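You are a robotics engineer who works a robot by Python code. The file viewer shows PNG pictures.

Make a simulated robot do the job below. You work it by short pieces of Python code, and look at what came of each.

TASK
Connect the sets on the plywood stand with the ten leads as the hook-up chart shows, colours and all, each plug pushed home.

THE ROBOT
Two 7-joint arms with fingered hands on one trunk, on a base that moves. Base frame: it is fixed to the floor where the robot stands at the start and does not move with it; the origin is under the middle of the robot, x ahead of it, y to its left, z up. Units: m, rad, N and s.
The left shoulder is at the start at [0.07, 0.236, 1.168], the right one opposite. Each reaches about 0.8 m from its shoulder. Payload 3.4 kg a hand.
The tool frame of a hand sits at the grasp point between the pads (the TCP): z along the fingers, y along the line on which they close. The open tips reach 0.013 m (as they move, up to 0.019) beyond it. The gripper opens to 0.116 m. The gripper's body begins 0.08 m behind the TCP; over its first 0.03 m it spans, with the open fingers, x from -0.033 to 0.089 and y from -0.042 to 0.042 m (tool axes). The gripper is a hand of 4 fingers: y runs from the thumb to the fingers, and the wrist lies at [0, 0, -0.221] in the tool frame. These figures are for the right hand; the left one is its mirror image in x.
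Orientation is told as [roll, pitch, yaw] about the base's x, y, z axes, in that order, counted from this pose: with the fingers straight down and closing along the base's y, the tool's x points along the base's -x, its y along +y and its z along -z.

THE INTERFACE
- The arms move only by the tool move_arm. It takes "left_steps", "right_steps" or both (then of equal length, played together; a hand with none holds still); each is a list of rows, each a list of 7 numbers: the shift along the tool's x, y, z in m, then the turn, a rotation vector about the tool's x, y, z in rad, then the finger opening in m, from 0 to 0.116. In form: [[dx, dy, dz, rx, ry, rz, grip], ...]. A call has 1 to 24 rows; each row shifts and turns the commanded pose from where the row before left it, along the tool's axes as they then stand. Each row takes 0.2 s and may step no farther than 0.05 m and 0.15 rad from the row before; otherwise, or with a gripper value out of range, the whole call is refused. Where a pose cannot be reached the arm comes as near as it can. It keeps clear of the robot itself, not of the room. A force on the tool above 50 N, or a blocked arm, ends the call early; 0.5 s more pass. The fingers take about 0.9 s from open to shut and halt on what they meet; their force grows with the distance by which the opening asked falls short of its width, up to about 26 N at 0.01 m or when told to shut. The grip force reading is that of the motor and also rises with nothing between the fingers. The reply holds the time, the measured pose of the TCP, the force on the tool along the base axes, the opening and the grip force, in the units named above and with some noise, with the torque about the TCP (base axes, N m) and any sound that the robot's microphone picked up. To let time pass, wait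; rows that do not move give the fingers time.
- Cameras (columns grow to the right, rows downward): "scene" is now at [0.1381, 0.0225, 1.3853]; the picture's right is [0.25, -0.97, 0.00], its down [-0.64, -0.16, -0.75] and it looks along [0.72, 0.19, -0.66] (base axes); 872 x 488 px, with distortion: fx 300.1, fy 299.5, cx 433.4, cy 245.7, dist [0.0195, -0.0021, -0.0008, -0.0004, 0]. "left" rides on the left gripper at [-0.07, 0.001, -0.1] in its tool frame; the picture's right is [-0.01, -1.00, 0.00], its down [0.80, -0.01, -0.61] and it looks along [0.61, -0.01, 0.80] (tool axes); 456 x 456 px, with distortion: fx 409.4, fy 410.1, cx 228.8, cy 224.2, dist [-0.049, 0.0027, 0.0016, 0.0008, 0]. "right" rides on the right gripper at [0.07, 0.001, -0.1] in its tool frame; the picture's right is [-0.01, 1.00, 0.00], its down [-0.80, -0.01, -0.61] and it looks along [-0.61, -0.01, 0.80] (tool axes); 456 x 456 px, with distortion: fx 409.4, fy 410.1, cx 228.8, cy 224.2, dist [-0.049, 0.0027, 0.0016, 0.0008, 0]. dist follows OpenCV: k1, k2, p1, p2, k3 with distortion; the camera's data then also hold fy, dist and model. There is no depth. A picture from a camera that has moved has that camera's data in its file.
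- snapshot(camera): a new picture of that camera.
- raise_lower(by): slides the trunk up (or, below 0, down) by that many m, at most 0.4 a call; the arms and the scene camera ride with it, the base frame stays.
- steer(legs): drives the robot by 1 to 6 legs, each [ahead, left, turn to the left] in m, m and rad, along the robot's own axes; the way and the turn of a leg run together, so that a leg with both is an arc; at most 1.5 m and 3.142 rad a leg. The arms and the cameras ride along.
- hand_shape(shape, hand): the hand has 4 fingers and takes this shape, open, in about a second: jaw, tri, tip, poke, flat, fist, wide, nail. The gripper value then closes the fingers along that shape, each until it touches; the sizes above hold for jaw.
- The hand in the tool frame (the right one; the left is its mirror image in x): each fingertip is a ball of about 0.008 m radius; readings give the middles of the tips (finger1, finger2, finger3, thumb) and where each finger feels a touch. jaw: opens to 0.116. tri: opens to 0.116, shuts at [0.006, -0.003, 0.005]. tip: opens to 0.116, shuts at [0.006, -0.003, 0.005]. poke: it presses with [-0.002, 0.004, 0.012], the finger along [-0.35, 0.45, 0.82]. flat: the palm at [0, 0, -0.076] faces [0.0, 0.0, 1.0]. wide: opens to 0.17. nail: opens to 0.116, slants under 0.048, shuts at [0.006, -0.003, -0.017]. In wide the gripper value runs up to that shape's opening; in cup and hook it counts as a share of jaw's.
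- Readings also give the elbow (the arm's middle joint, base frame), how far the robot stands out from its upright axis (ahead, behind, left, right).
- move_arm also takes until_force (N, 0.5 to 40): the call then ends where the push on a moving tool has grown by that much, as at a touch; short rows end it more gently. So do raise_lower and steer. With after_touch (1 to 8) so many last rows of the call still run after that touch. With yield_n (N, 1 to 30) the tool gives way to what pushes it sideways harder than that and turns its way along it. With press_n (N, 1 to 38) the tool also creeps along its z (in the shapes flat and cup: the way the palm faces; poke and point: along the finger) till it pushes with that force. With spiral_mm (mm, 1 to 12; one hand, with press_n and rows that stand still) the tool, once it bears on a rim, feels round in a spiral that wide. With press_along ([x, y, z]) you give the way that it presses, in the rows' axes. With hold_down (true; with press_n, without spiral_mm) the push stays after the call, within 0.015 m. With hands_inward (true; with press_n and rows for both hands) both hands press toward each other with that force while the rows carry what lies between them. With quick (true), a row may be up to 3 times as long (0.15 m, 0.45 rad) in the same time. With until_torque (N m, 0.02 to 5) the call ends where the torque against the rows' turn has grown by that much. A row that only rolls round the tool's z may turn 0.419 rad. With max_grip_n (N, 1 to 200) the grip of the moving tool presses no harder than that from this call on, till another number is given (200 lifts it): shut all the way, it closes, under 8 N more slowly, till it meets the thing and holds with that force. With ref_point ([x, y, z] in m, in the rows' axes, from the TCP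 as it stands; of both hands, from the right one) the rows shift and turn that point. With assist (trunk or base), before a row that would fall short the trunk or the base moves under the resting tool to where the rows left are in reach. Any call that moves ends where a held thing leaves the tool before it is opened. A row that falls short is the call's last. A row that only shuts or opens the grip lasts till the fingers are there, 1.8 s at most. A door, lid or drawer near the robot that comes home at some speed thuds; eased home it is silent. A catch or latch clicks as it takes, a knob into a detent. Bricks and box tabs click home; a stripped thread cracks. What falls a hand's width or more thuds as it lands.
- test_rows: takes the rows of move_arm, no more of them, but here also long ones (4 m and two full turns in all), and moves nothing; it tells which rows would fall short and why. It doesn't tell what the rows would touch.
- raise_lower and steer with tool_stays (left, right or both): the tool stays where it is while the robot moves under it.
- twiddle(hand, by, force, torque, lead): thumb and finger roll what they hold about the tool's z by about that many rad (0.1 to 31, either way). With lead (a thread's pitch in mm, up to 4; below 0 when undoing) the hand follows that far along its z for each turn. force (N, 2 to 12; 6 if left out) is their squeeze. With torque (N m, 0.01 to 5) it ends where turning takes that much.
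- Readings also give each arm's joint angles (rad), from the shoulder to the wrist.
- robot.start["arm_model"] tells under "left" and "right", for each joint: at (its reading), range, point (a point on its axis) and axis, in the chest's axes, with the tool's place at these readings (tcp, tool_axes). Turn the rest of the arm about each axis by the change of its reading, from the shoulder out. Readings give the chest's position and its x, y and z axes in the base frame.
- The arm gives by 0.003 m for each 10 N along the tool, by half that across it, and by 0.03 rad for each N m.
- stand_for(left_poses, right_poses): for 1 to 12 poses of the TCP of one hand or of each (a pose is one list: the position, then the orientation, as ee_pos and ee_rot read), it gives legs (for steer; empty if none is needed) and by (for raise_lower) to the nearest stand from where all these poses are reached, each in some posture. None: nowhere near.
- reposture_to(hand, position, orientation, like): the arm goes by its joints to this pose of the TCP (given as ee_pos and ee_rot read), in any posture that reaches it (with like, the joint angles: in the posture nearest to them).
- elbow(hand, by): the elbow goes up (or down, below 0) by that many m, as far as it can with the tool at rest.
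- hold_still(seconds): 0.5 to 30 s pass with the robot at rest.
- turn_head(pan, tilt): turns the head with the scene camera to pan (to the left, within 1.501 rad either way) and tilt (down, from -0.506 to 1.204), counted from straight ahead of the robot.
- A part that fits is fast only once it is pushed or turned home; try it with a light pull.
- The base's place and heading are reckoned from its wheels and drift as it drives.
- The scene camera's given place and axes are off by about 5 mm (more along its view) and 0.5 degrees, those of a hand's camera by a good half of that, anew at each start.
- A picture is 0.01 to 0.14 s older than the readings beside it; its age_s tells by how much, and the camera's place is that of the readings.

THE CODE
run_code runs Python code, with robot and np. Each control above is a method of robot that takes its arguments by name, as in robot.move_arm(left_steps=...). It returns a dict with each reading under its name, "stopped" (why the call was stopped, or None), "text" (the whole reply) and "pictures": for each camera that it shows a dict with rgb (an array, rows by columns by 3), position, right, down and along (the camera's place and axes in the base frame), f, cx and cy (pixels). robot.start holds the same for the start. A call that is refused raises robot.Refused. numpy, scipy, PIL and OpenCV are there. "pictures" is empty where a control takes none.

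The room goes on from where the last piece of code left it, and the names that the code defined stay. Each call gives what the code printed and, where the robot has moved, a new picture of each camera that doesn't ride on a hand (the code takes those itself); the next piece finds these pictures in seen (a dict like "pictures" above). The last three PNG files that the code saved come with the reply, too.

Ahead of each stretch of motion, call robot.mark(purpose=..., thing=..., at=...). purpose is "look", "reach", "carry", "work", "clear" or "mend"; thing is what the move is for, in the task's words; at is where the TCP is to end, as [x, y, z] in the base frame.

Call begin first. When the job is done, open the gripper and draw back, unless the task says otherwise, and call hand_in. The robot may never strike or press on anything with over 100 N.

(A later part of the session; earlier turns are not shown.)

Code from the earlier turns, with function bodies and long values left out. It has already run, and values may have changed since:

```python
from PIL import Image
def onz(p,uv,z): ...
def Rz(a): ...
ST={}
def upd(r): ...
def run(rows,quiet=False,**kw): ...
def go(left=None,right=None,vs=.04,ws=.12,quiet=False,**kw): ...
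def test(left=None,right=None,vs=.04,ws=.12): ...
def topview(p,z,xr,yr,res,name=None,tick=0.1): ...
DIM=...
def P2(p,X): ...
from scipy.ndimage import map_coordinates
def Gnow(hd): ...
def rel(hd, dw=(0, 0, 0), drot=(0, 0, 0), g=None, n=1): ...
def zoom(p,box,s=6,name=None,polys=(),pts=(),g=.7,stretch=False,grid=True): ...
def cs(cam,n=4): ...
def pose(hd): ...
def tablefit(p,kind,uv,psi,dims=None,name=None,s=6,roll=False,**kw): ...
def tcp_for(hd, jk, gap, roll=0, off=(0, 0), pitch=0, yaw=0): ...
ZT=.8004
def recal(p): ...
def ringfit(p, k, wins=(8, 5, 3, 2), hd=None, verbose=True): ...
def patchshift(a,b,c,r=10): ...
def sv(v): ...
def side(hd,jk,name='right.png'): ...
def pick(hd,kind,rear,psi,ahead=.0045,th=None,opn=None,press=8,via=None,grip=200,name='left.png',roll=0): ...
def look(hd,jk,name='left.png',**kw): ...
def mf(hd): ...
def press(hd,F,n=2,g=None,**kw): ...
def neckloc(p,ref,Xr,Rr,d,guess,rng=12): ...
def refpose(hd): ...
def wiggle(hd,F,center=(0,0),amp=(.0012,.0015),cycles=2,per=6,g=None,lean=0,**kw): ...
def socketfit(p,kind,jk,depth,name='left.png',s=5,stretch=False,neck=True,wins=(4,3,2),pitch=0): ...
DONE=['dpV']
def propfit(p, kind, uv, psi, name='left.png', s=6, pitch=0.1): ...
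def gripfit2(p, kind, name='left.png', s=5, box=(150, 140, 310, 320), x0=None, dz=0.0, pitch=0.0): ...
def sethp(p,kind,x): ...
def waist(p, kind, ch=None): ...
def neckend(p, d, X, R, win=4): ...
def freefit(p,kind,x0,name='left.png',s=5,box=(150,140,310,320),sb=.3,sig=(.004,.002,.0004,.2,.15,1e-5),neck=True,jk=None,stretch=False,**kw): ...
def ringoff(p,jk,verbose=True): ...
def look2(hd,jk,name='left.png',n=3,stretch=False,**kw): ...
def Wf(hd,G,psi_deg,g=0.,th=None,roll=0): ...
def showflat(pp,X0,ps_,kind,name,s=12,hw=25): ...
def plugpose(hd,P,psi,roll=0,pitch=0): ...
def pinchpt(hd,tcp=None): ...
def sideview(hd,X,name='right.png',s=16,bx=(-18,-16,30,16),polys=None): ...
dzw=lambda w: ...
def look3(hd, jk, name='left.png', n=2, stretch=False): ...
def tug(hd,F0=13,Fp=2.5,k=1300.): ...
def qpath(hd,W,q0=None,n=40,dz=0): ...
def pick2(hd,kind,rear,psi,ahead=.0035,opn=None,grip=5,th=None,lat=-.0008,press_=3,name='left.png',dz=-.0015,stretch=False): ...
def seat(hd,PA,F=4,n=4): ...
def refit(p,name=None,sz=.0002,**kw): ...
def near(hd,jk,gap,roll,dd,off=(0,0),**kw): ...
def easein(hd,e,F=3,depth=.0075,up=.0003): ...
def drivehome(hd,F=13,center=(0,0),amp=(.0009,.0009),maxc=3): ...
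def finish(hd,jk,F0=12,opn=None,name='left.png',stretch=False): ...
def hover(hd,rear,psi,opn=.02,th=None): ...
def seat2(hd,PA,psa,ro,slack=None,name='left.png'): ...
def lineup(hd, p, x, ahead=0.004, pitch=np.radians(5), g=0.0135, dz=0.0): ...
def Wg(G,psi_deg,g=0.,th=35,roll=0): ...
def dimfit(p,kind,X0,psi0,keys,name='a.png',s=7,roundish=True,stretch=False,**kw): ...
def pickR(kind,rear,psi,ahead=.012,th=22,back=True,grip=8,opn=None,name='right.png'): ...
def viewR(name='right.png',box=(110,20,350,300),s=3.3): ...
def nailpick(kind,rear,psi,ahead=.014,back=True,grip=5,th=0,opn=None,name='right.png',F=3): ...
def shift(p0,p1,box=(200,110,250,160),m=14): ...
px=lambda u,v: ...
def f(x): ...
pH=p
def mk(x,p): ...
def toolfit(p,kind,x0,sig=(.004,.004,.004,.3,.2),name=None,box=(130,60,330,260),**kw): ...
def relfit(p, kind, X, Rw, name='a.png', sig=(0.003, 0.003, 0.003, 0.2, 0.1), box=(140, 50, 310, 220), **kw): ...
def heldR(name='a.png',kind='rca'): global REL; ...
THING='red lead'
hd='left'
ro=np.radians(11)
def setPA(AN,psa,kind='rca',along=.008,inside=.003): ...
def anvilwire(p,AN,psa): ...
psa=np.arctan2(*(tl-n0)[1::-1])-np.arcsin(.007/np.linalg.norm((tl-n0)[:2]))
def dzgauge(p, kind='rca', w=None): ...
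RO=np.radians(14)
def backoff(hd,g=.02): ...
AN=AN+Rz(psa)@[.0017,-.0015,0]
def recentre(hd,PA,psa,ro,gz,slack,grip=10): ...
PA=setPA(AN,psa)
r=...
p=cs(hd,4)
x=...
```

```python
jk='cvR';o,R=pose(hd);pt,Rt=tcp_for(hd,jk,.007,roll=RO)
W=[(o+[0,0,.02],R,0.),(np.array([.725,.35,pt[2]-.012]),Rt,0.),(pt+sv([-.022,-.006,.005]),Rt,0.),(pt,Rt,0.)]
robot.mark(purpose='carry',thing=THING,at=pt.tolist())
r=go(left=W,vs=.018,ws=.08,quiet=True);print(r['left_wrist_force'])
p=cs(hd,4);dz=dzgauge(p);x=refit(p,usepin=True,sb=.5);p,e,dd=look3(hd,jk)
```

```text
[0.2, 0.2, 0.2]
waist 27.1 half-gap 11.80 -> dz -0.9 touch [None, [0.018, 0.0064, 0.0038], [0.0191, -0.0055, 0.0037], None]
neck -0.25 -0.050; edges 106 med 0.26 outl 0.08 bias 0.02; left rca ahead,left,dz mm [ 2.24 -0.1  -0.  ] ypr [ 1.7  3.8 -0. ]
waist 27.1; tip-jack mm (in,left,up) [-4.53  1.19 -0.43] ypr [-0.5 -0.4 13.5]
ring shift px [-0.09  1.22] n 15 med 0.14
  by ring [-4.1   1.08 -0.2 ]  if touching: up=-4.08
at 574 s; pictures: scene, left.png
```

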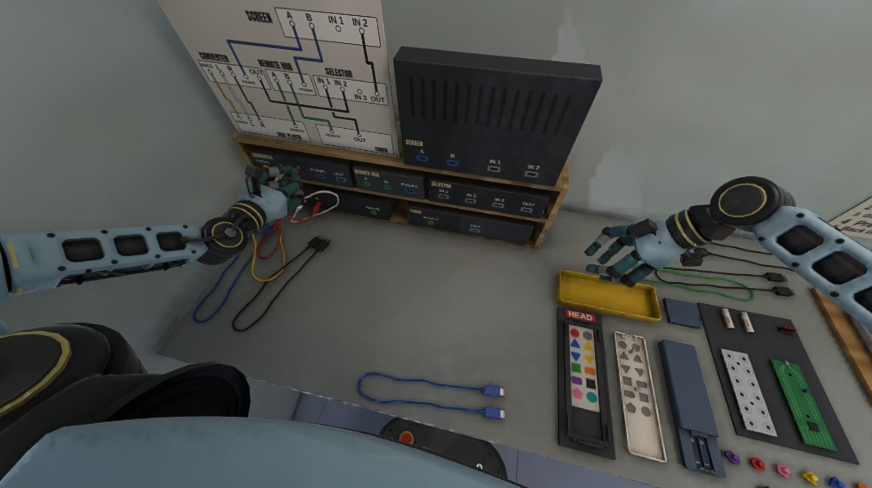

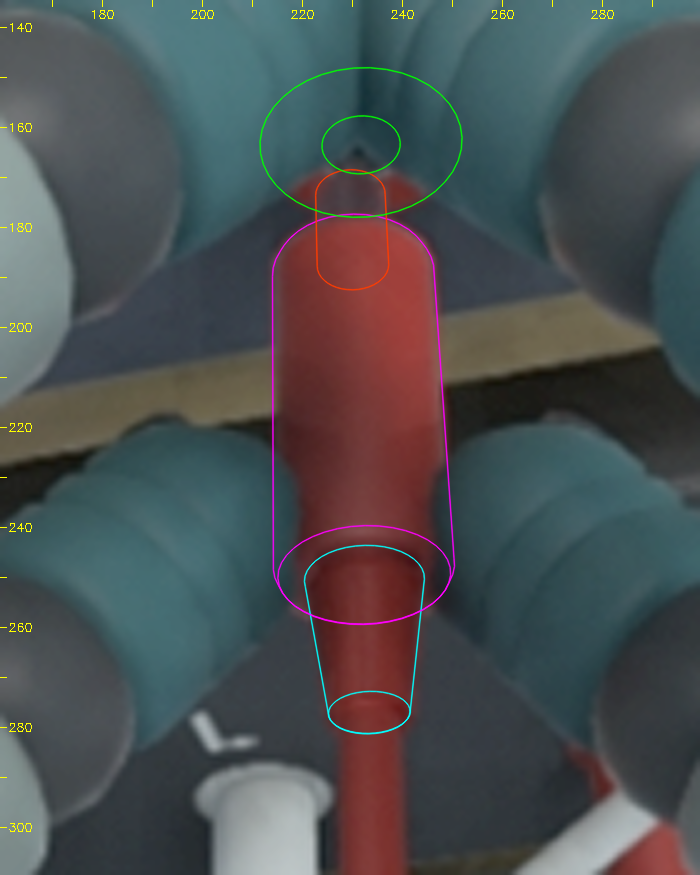

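```python
robot.mark(purpose='work',thing=THING,at=tcp_for(hd,jk,-.0085,roll=RO)[0].tolist())
r=run({hd:rel(hd,sv([.0022,-.0011,.0002]),n=2)},quiet=True);p,e,dd=look3(hd,jk,name='a.png')
if abs(e[1])<.002 and abs(e[2])<.0028 and e[0]<.0003:
    r=easein(hd,e*[1,.6,.8]);print(r['stopped'],r['left_wrist_force'],r.get('left_touch'));p,e,dd=look3(hd,jk)
```

```text
waist 27.1; tip-jack mm (in,left,up) [-4.03  0.1  -0.02] ypr [-0.5 -0.3 13.6]
ring shift px [-0.7   1.79] n 16 med 0.23
  by ring [-3.41 -0.28  0.28]  if touching: up=-3.00
t=576.1 stopped=stopped in row 6 (left hand): the force on the tool changed by as much as was asked; the commanded pose now lies on the row's line, as far along as the tool got
 l p=[0.7926, 0.4018, 0.955] e=[0.77, -1.226, -0.696] F=[-0.4, -0.7, -0.9] gap=0.0011 gf=10.3 elb=[0.3505, 0.4371, 1.2025] q=[1.17, 1.62, -1.88, 1.91, -0.92, -0.6, -2.5]
 r p=[0.7851, -0.2639, 0.9188] e=[-0.003, -0.526, 1.653] F=[1.1, -0.3, -0.3] gap=0.0206 gf=0.0 elb=[0.521, -0.5066, 1.1476] q=[1.15, 0.92, -1.31, 1.48, 1.82, -1.25, -2.78]
  >> left_touch: [-, [0.019, 0.0055, 0.0041], [0.0189, -0.0057, 0.0039], -] | left joints allow a turn about the tool's z of: [0.524, -5.411] | stopped in row 6 (left hand): the force on the tool changed by as much as was asked; the commanded pose now lies on the row's line, as far along as the tool got
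stopped in row 6 (left hand): the force on the tool changed by as much as was asked; the commanded pose now lies on the row's line, as far along as the tool got [-0.4, -0.7, -0.9] [None, [0.019, 0.0055, 0.0041], [0.0189, -0.0057, 0.0039], None]
waist 27.0; tip-jack mm (in,left,up) [2.89 0.29 1.6 ] ypr [-0.6 -0.2 13.6]
ring shift px [-0.43 -0.4 ] n 34 med 0.24
  by ring [2.72 0.15 1.5 ]  if touching: up=4.33
at 576 s; pictures: scene, a.png, left.png
```

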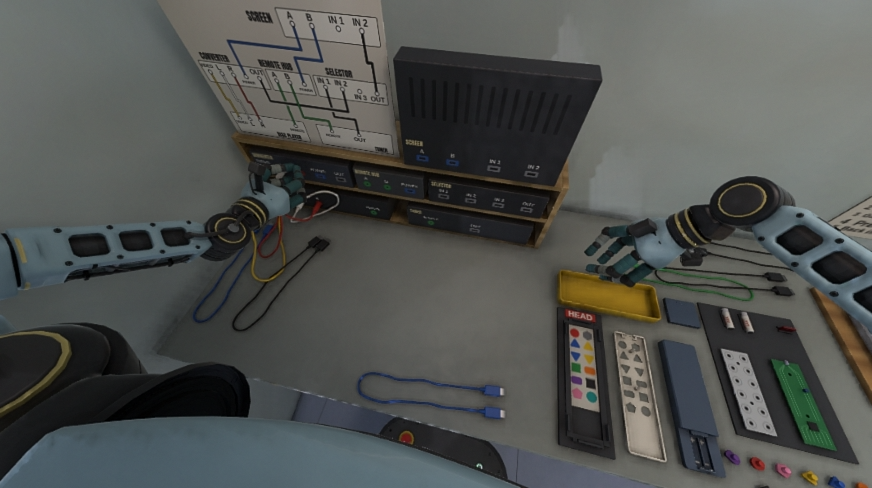

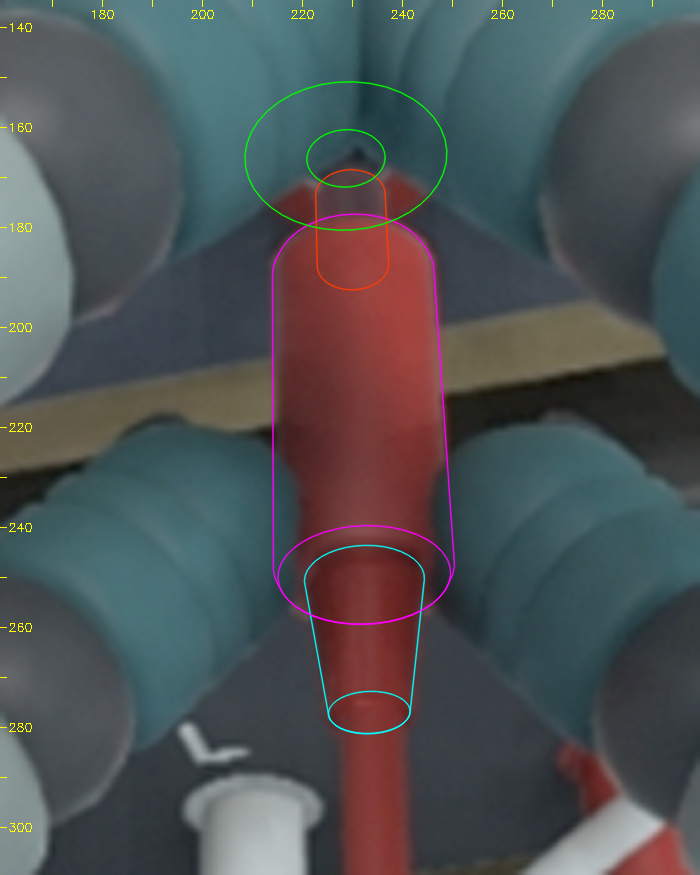

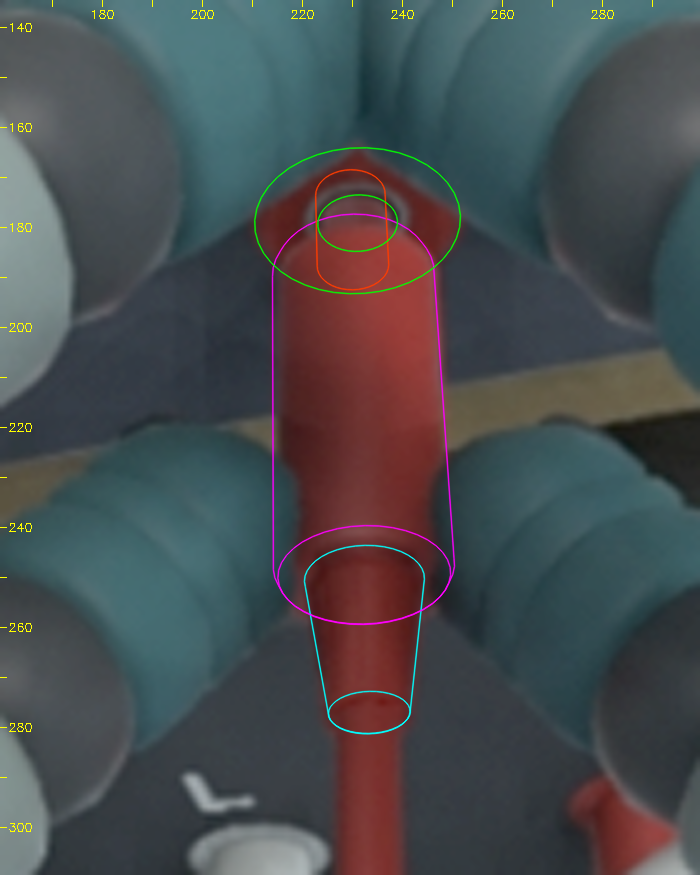

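```python
r=run({hd:rel(hd,sv([0,0,-.0012]))},max_grip_n=200,quiet=True)
r=wiggle(hd,11,amp=(.001,.001),cycles=1,quiet=True);print(r['left_wrist_force'],r.get('heard'));p,e,dd=look3(hd,jk,name='a.png')
if not r['stopped'] and 17<waist(p,'rca')[0]<27 and e[0]>.003 and abs(e[1])<.0015 and abs(e[2])<.0022:
    r=drivehome(hd,13,center=(-e[1]*.7,-e[2]*.7),maxc=3);print(r.get('left_touch'));p,e,dd=look3(hd,jk)
```

```text
[-9.8, -1.1, 0.0] None
waist 23.9; tip-jack mm (in,left,up) [ 5.31  0.71 -0.27] ypr [-0.4  0.1 13.5]
ring shift px [0.89 1.51] n 26 med 0.24
  by ring [5.89 0.96 0.05]  if touching: up=6.24
580.8 [-9.7, -0.6, 0.1] [-24.9 163.  935.8] None None
582.6 [-11.6, -2.3, 0.7] [-24.1 163.4 935.4] snap None
[None, [0.019, 0.0056, 0.0041], [0.0193, -0.0059, 0.0048], None]
waist 24.0; tip-jack mm (in,left,up) [10.91  0.97 -1.19] ypr [-0.3  0.3 13.5]
ring shift px [-1.31  1.95] n 56 med 0.25
  by ring [11.53  0.39 -0.95]  if touching: up=11.84
at 583 s; pictures: scene, a.png, left.png
```

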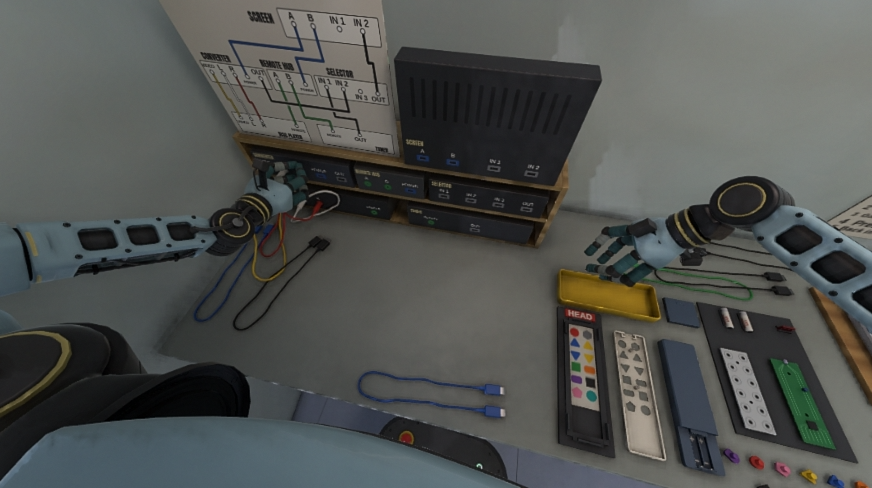

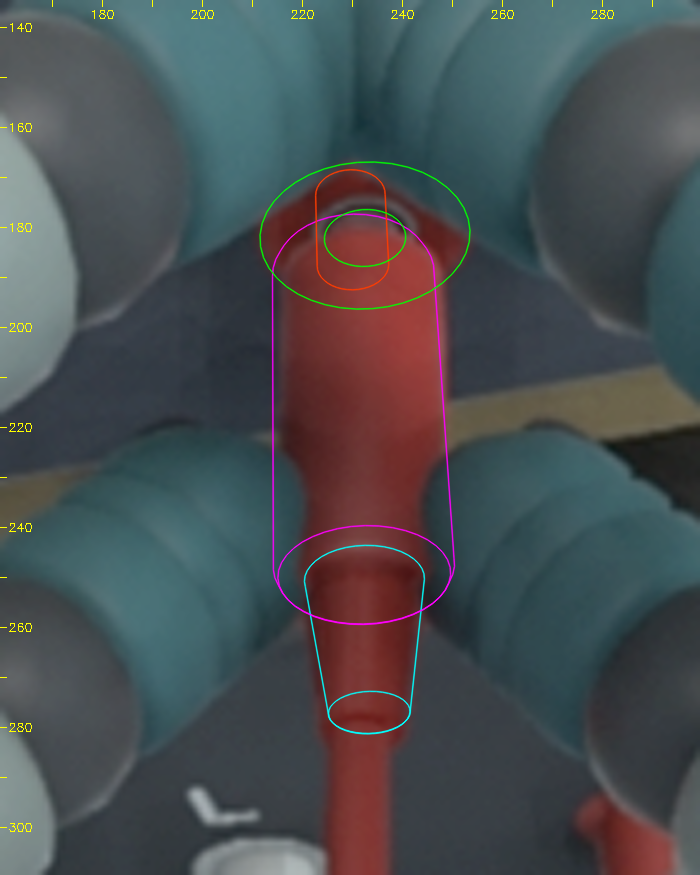

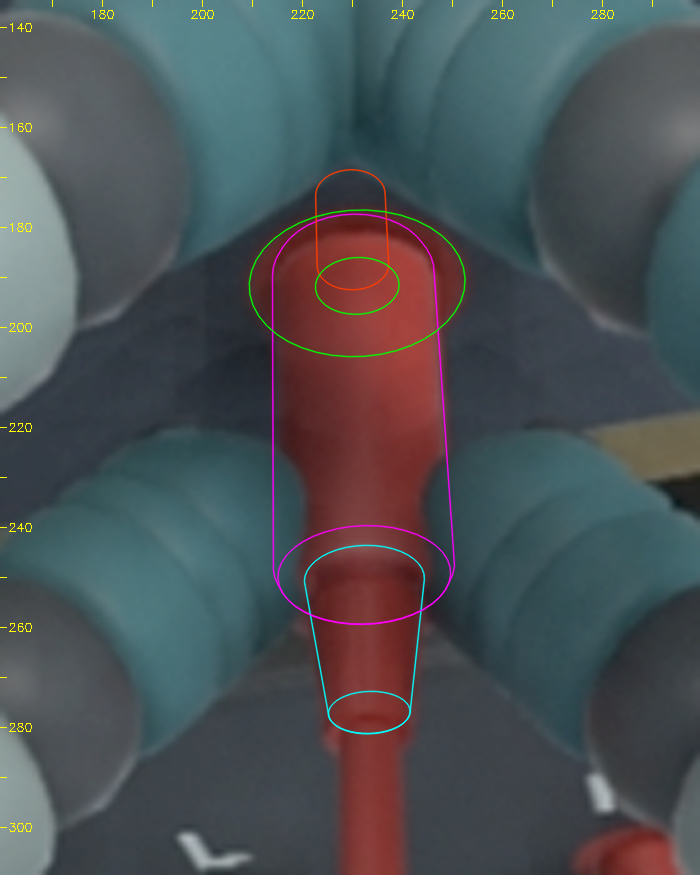

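```python
p=finish(hd,jk,11.6)
```

```text
pull (in,left,up) N [0.9 0.8 0.8] None
pull (in,left,up) N [3.7 1.3 0.3] None
None 586.6
edges 145 med 0.19 outl 0.06 bias -0.09; ring [ 1.7217 -3.7006] DEPTH 8.88 of 8.5 yaw -0.8 pitch -1.9
  G from rear face (ahead,left,up) mm [ 3.02 -0.68  0.81]  G from socket axis [-25.32  -0.22  -0.01]
at 587 s; pictures: scene, left.png
```

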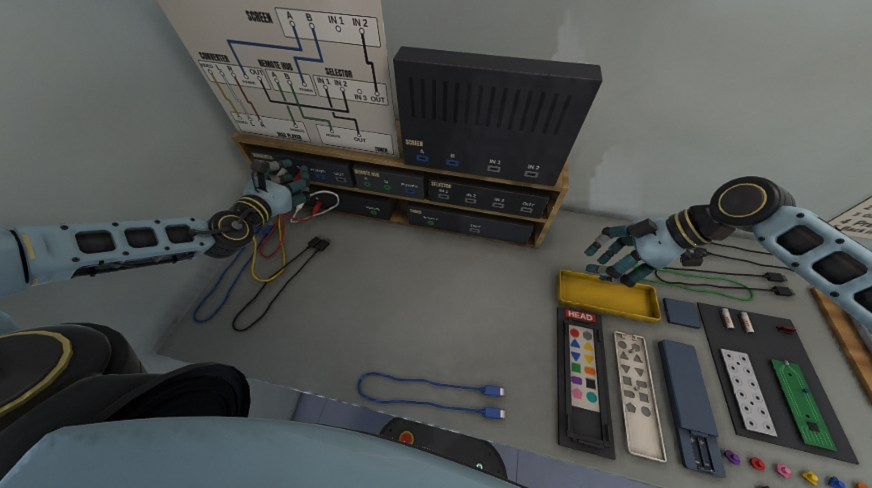

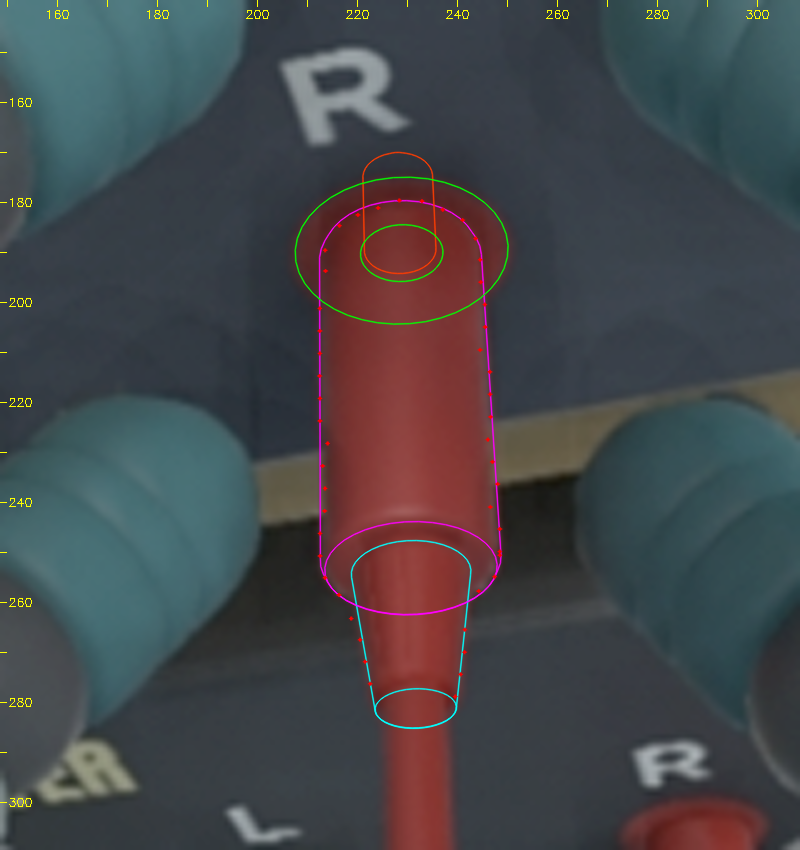

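```python
DONE.append('cvR');THING='green lead'
robot.mark(purpose='look',thing=THING,at=pose('right')[0].tolist())
r=upd(robot.turn_head(pan=-.95,tilt=.85))
s=cs('scene',12)
topview(s,ZT+.002,(.46,.80),(-1.10,-.68),.0005,'a.png',tick=.05)
zoom(s,(470,165,560,230),11,'b.png',stretch=True)
```

```text
at 588 s; pictures: scene, a.png, b.png
```

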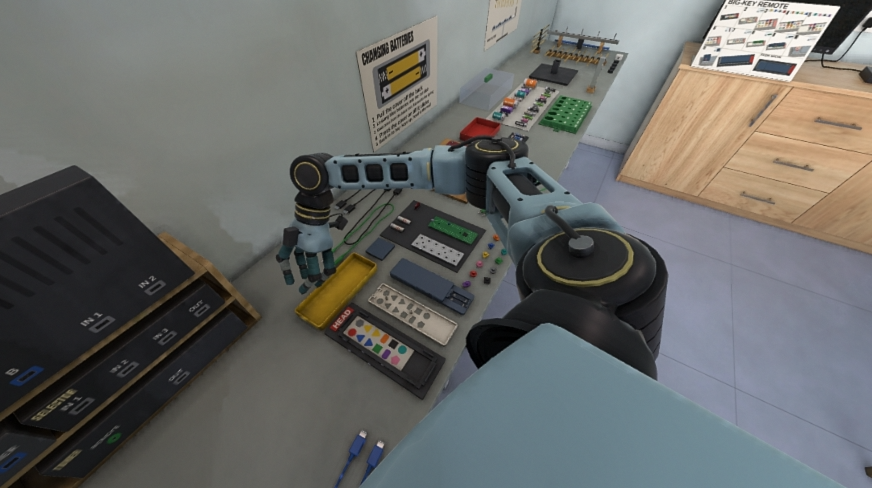

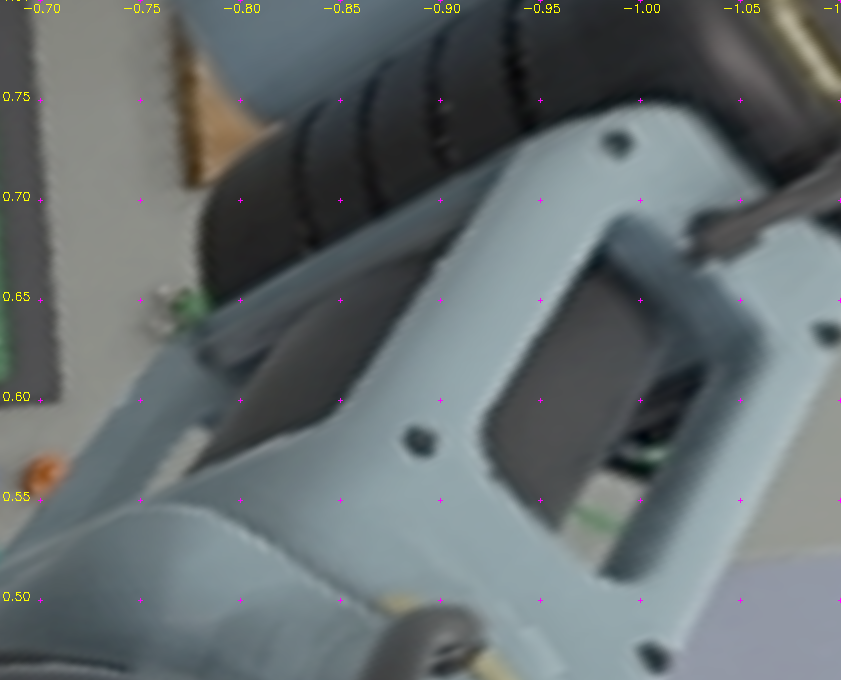

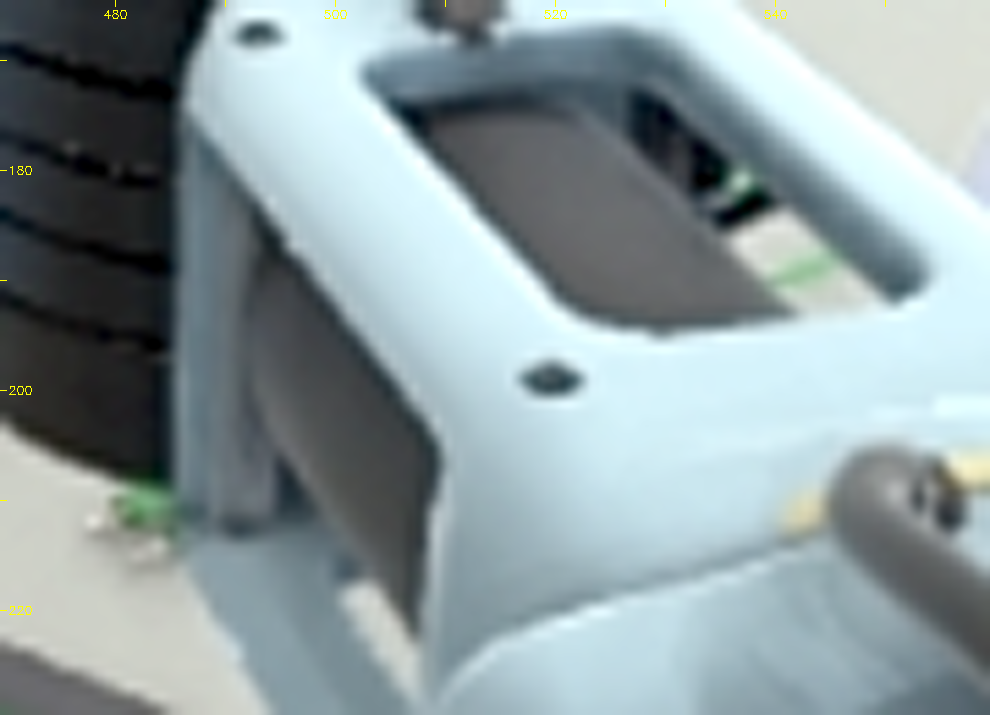

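```python
o,R=pose('left');WL=backoff('left')[:1]+[(o+sv([-.08,-.005,.025]),R,.02),Wf('left',[.64,.35,.99],-10,.02)]
WR=[Wg([.76,-.36,.96],50,.02,28),Wg([.70,-.56,.97],-25,.02,25),Wg([.64,-.765,.865],-105,.02,30)]
r=test(right=WR)
if 'every row' in r['text']:
    robot.mark(purpose='reach',thing=THING,at=WR[-1][0].tolist())
    r=go(left=WL,right=WR,vs=.04,ws=.13)
    p=cs('right',6);Image.fromarray(zoom(p,(0,0,456,456),2.2,None,grid=False)[::-1,::-1].copy()).save('right.png');zoom(p,(120,0,340,160),4.5,'a.png')
```

```text
31 rows: every row is in reach
right fingertips at the last pose, as now bent (base frame): [[0.657, -0.771, 0.863], [0.648, -0.803, 0.882], [0.614, -0.793, 0.883], [0.622, -0.762, 0.863]]
t=596.1 stopped=None
 l p=[0.6376, 0.352, 1.0087] e=[0.011, -1.254, -0.183] F=[0.7, 0.4, -0.2] gap=0.0206 gf=0.1 elb=[0.2161, 0.3935, 1.2945] q=[0.98, 2.23, -1.83, 2.34, -1.87, -0.45, -1.56]
 r p=[0.6385, -0.7791, 0.8775] e=[0.003, -0.522, -1.831] F=[0.0, -0.1, 0.4] gap=0.0206 gf=0.1 elb=[0.4009, -0.5775, 1.1882] q=[0.99, 1.44, -1.4, 1.21, 1.09, -1.23, 0.22]
  >> left joints allow a turn about the tool's z of: [2.269, -4.538] | right joints allow a turn about the tool's z of: [2.793, -3.142]
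at 596 s; pictures: scene, right.png, a.png
```

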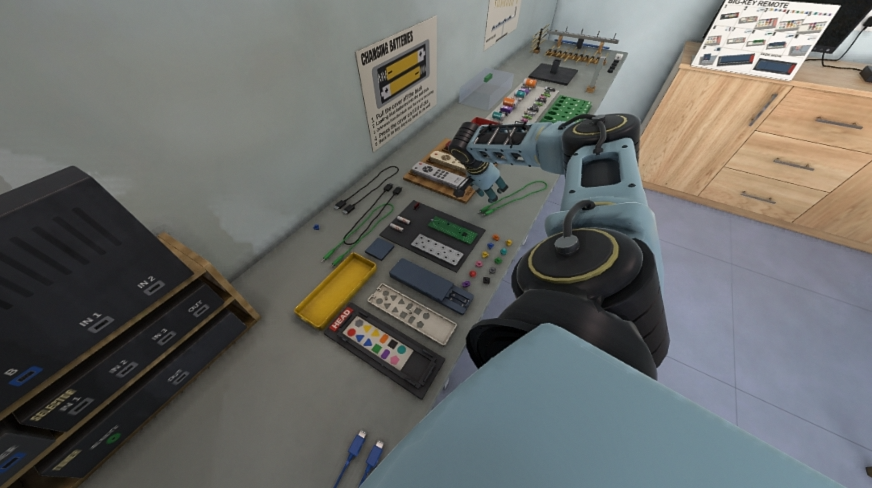

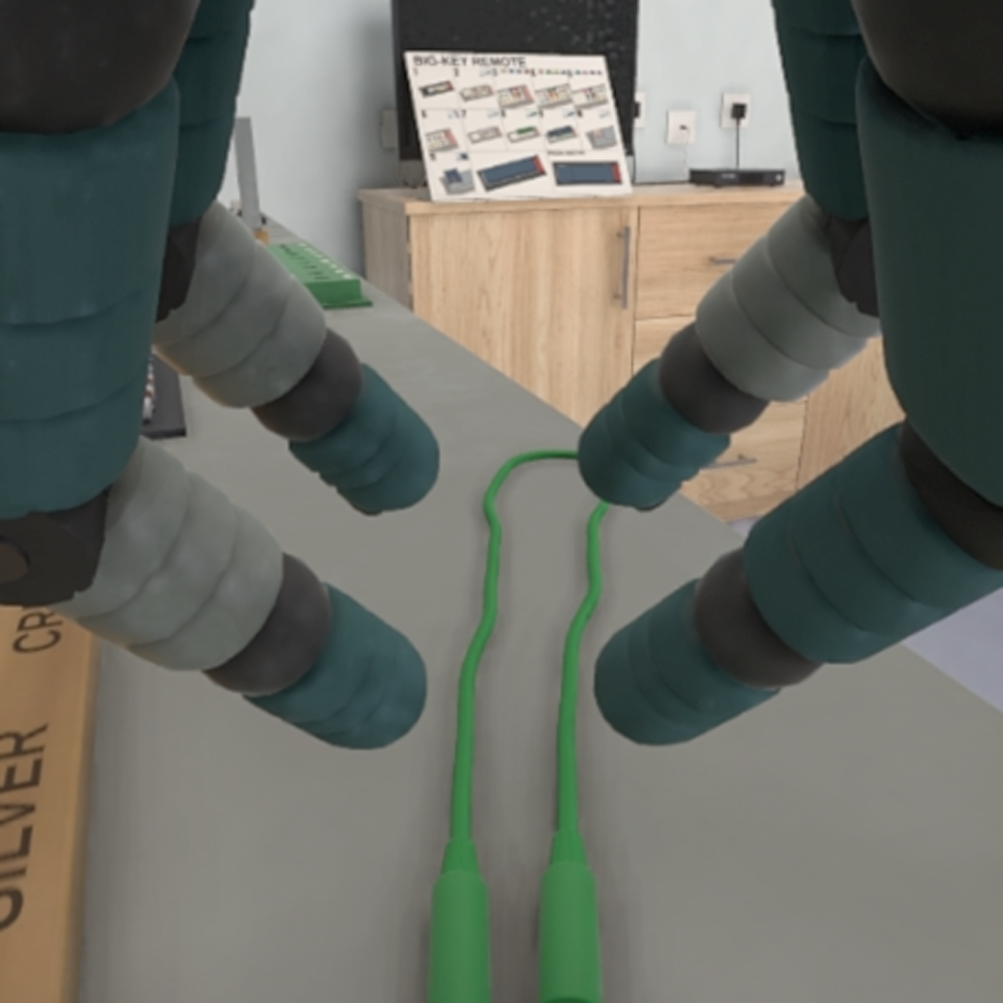

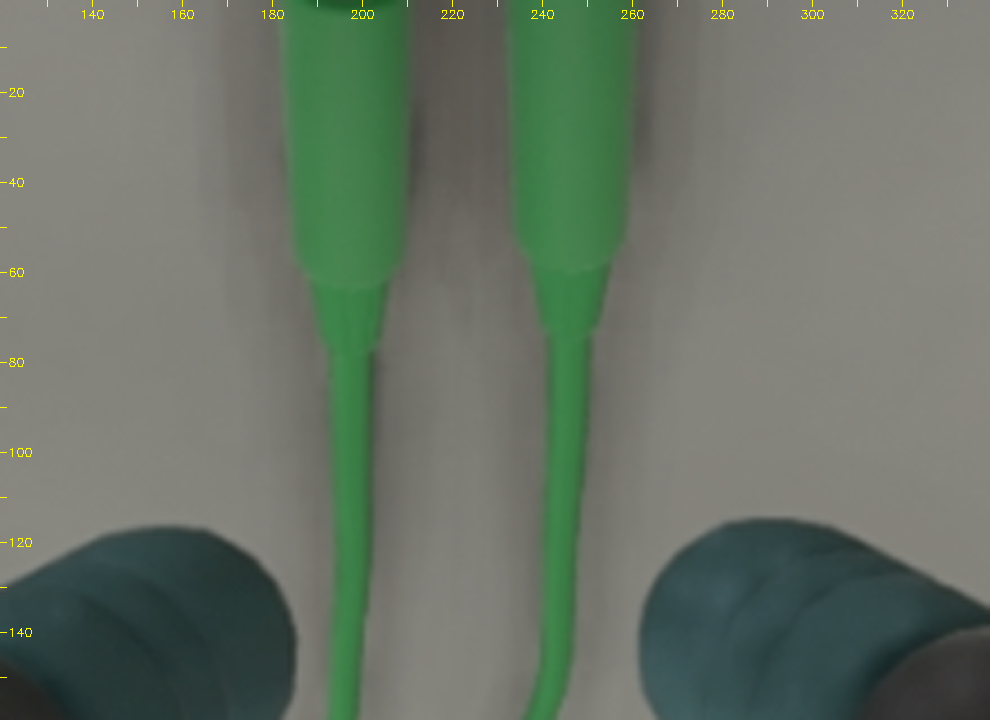

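```python
pG=p
s=cs('scene',12);a=topview(s,ZT+.002,(.46,.74),(-1.10,-.70),.0005,None,tick=.05);b=topview(p,ZT+.002,(.46,.74),(-1.10,-.70),.0005,None,tick=.05)
Image.fromarray(np.vstack([a,b])).save('b.png')
d1,Xg1,pg1=dimfit(pH,'green',X1g if 'X1g' in globals() else np.array([.6526,-.7997,.8054]),np.radians(78.8),['L','R','Lp','rp'],name='a.png')
for uv in((197,55),(246,52)):
    X,ps=tablefit(p,'green',uv,np.radians(75))
    dd_,_,_=dimfit(p,'green',X,ps,['R','r0','r1','Lr'],name='right.png')
```

```text
edges 103 med 0.31 outl 0.15 bias 0.21; [ 0.6503 -0.8003  0.8057] 79.18756153857964 {'L': np.float64(27.42), 'R': np.float64(5.34), 'r0': 3.5, 'r1': 2.5, 'Lr': 10.0, 'rp': np.float64(-0.28), 'Lp': np.float64(14.18)}
edges 88 med 0.23 outl 0.07 bias -0.20; green rear [ 0.625  -0.7882  0.8053] psi 71.3
edges 85 med 0.18 outl 0.02 bias 0.02; [ 0.6249 -0.7884  0.8051] 71.13378898159155 {'L': 28.0, 'R': np.float64(4.74), 'r0': np.float64(3.89), 'r1': np.float64(2.74), 'Lr': np.float64(10.03), 'rp': 1.75, 'Lp': 14.0}
edges 82 med 0.22 outl 0.05 bias -0.26; green rear [ 0.6438 -0.7917  0.8053] psi 76.3
edges 79 med 0.19 outl 0.00 bias 0.03; [ 0.6438 -0.7919  0.8051] 76.54857836894372 {'L': 28.0, 'R': np.float64(4.69), 'r0': np.float64(3.84), 'r1': np.float64(2.68), 'Lr': np.float64(10.02), 'rp': 1.75, 'Lp': 14.0}
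at 596 s; pictures: b.png, a.png, right.png
```

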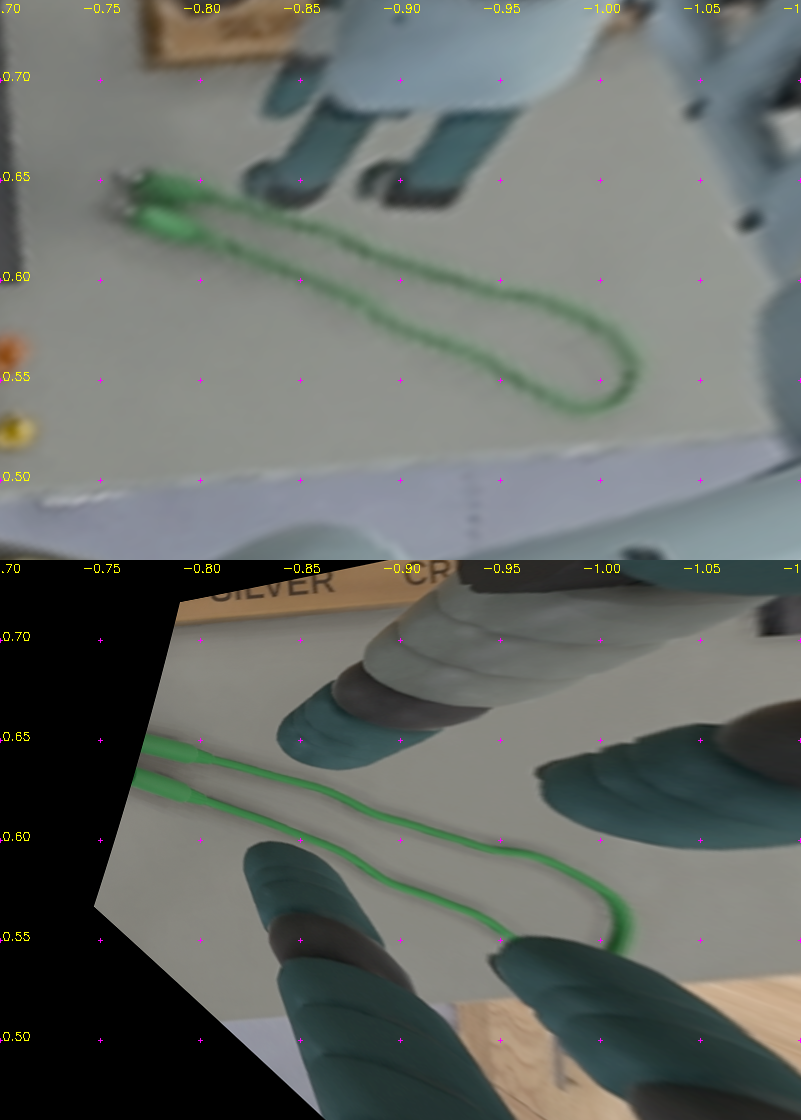

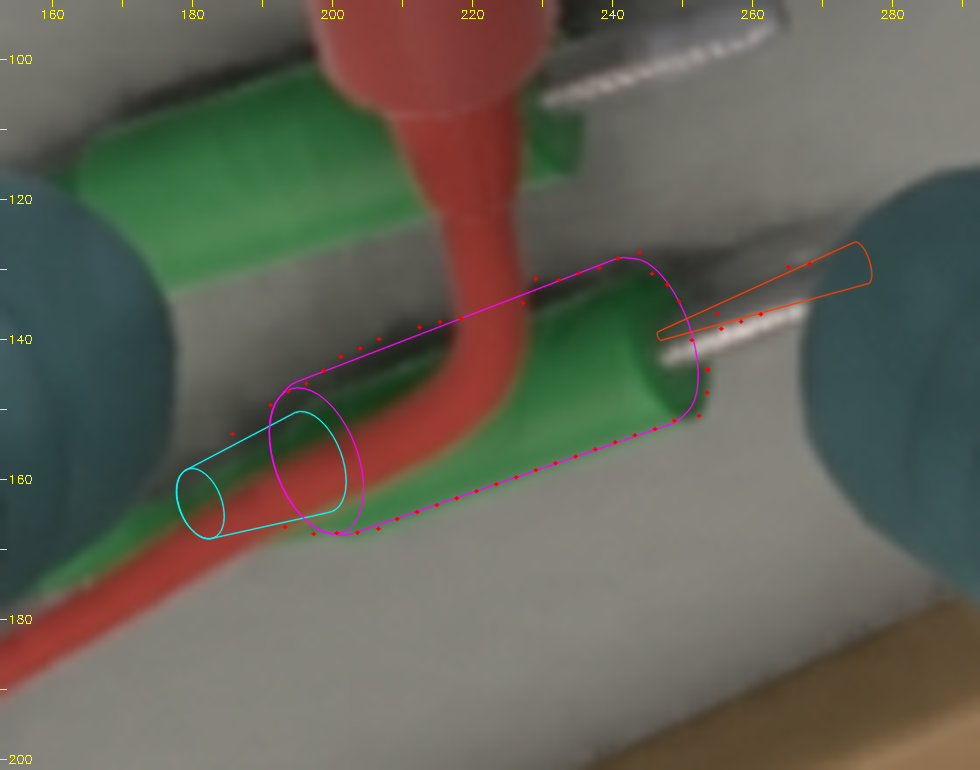

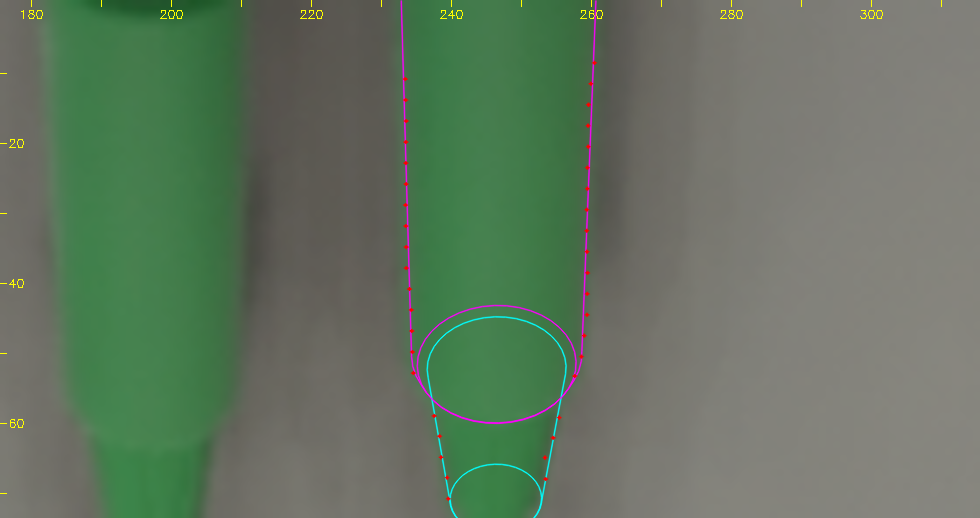

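```python
DIM['green'].update(R=.0048,r0=.0039,r1=.0027,Lr=.0095,L=.027)
def cordpt(p,G,ax,col=(60,130,60),half=.012,z=None):
    # middle of a cord lying on the table, across the direction ax at G
    n=Rz(ax)[:,1];ts=np.arange(-half,half,.00025);X=np.array(G)+ts[:,None]*n;X[:,2]=ZT+.002 if z is None else z
    uv=P2(p,X);im=p['rgb'].astype(np.float32);c=np.stack([map_coordinates(im[...,k],[uv[:,1],uv[:,0]],order=1) for k in range(3)],1)
    sc=c[:,1]-(c[:,0]+c[:,2])/2 if col[1]>100 else -c.mean(1);sc=np.clip(sc-(sc.max()+np.median(sc))/2,0,None);return X.T@sc/sc.sum()
C1=cordpt(pG,[.562,-.935,0],np.radians(-112));C0=cordpt(pG,[.57,-.915,0],np.radians(-112));print(C1,C0,np.degrees(np.arctan2(*(C1-C0)[1::-1])))
Gn=C1*[1,1,0]+[0,0,ZT+.011]
W=[Wg([.60,-.86,.86],-108,.014,38),Wg(Gn+[.002,.005,.022],-110,.012,40)]
r=test(right=W+[Wg(Gn,-110,.012,40),Wg([.475,-.935,ZT+.01],-90,0,42),Wg([.475,-.935,ZT-.014],-90,0,42)])
if 'every row' in r['text']:
    robot.mark(purpose='reach',thing=THING,at=Wg(Gn,-110,0,40)[0].tolist())
    r=go(right=W,vs=.03);p=cs('right',4)
    C1=cordpt(p,C1,np.radians(-112));print(C1)
    Image.fromarray(zoom(p,(60,0,400,300),2.8,None,pts=[(P2(p,C1)[0],(255,0,0))],grid=False)[::-1,::-1].copy()).save('right.png')
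```

```text
[ 0.5637 -0.9357  0.8024] [ 0.5713 -0.9155  0.8024] -110.6710034646591
10 rows: right hand would fall short: row 5, 6 (row 5: the arm is stretched; short by 0.02 m and 0.017 rad; another posture of the arm reaches the last pose; with assist the robot looks for a place from which the rows are in reach)
right fingertips at the last pose, as now bent (base frame): [[0.491, -0.935, 0.787], [0.491, -0.963, 0.812], [0.455, -0.962, 0.813], [0.455, -0.935, 0.787]]
at 596 s; pictures: scene
```

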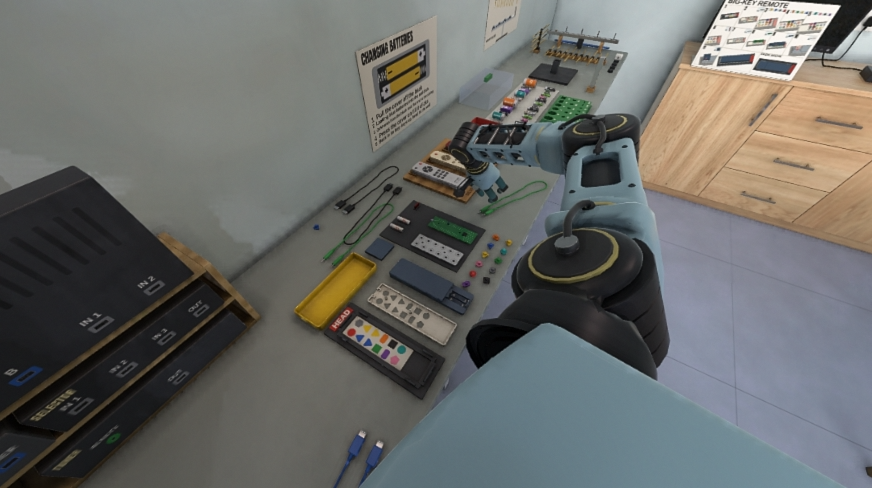

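```python
C1=cordpt(pG,[.570,-.918,0],np.radians(-112));Gn=C1*[1,1,0]+[0,0,ZT+.011];hn=-96
W=[Wg([.60,-.85,.86],-100,.014,38),Wg(Gn+[.0,.005,.022],hn,.012,41)]
r=test(right=W+[Wg(Gn,hn,.012,41),Wg([.475,-.925,ZT+.01],-88,0,42),Wg([.475,-.925,ZT-.014],-88,0,42)],vs=.02)
if 'every row' in r['text']:
    robot.mark(purpose='reach',thing=THING,at=Wg(Gn,hn,0,41)[0].tolist())
    r=go(right=W,vs=.03);p=cs('right',4)
    C1=cordpt(p,C1,np.radians(-112));print(C1)
    Image.fromarray(zoom(p,(60,0,400,300),2.8,None,pts=[(P2(p,C1)[0],(255,0,0))],grid=False)[::-1,::-1].copy()).save('right.png')
```

```text
19 rows: every row is in reach
right fingertips at the last pose, as now bent (base frame): [[0.491, -0.924, 0.787], [0.492, -0.952, 0.812], [0.456, -0.953, 0.813], [0.455, -0.925, 0.787]]
t=598.3 stopped=None
 l p=[0.6374, 0.3517, 1.0088] e=[0.011, -1.254, -0.183] F=[0.5, -0.9, -0.3] gap=0.0206 gf=0.0 elb=[0.2161, 0.3935, 1.2945] q=[0.98, 2.23, -1.83, 2.34, -1.87, -0.45, -1.56]
 r p=[0.5657, -0.9225, 0.851] e=[-0.002, -0.717, -1.679] F=[0.2, -0.2, -0.2] gap=0.0108 gf=0.0 elb=[0.4103, -0.5691, 1.1598] q=[0.79, 1.35, -1.46, 0.7, 1.15, -0.75, -0.11]
  >> right joints allow a turn about the tool's z of: [3.142, -2.793]
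[ 0.5693 -0.9177  0.8024]
at 598 s; pictures: scene, right.png
```

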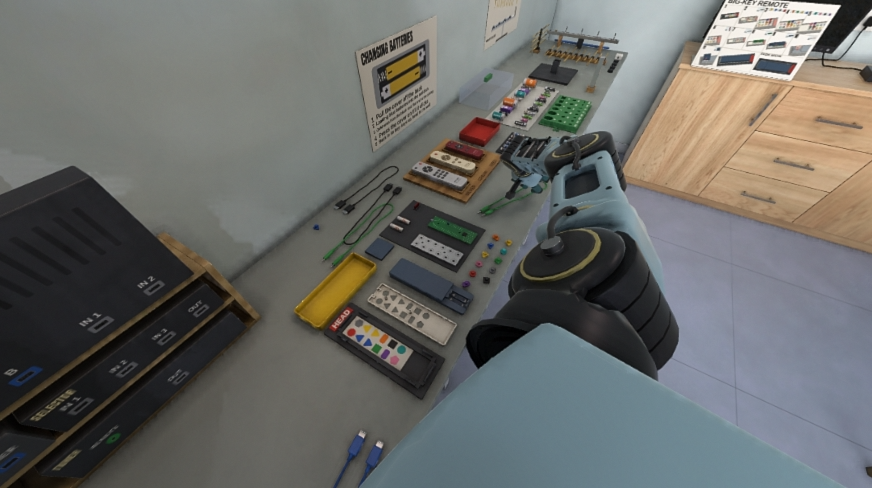

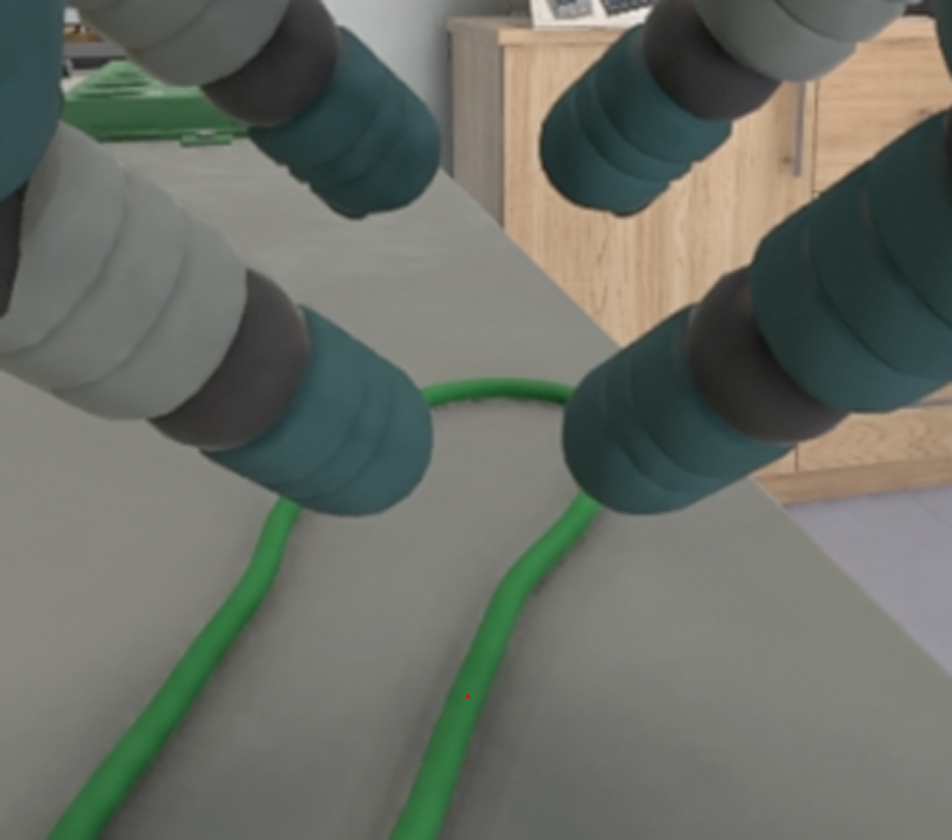

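```python
E1=onz(p,(400-780/2.8-.5,300-505/2.8-.5),ZT);E2=onz(p,(400-945/2.8-.5,300-673/2.8-.5),ZT);print(E1,E2)
xe=np.interp(-.922,[E1[1],E2[1]],[E1[0],E2[0]]);print('edge x',xe)
Gn=C1*[1,1,0]+[0,0,ZT+.0105]
r=go(right=[Wg(Gn+[0,0,.006],hn,.012,41),Wg(Gn,hn,.012,41)],vs=.008,until_force=3,quiet=True);print(Gnow('right'),r['right_wrist_force'])
dn=(pose('right')[1].T@[0,0,-1.]).tolist()
r=run({'right':[[0,0,0,0,0,0,.012]]+[[0,0,0,0,0,0,0.]]*2},press_n=2,press_along=dn,max_grip_n=6,quiet=True);print(Gnow('right'),r['right_wrist_force'],r.get('right_touch'))
robot.mark(purpose='carry',thing=THING,at=Wg([xe-.03,-.925,ZT+.01],-88,0,42)[0].tolist())
G=Gnow('right')
r=run({'right':rel('right',(xe+.008-G[0],-.003,0),g=0.,n=8)},press_n=1.5,press_along=dn,quiet=True);print(Gnow('right'),r['right_wrist_force'],r.get('right_touch'),r['stopped'])
p=viewR('right.png',(60,0,400,300),2.8)
```

```text
[ 0.5164 -0.9618  0.8004] [ 0.5133 -0.9172  0.8004]
edge x 0.5136205003468272
t=600.4 stopped=stopped in row 5 (right hand): the force on the tool changed by as much as was asked; the commanded pose now lies on the row's line, as far along as the tool got
 l p=[0.6375, 0.3517, 1.0088] e=[0.011, -1.254, -0.183] F=[0.3, 0.7, 1.0] gap=0.0206 gf=0.0 elb=[0.2161, 0.3935, 1.2945] q=[0.98, 2.23, -1.83, 2.34, -1.87, -0.45, -1.56]
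 r p=[0.5682, -0.9295, 0.8265] e=[-0.002, -0.717, -1.679] F=[1.3, -0.6, -0.3] gap=0.0122 gf=0.2 elb=[0.4412, -0.5486, 1.1215] q=[0.76, 1.15, -1.41, 0.35, 1.26, -0.68, -0.31]
  >> right joints allow a turn about the tool's z of: [3.491, -2.618] | stopped in row 5 (right hand): the force on the tool changed by as much as was asked; the commanded pose now lies on the row's line, as far along as the tool got
[ 0.5702 -0.9175  0.8101] [1.3, -0.6, -0.3]
[ 0.5705 -0.917   0.8098] [0.7, 0.5, 1.9] None
[ 0.5212 -0.9212  0.812 ] [0.3, -0.4, 2.1] None None
at 604 s; pictures: scene, right.png
```

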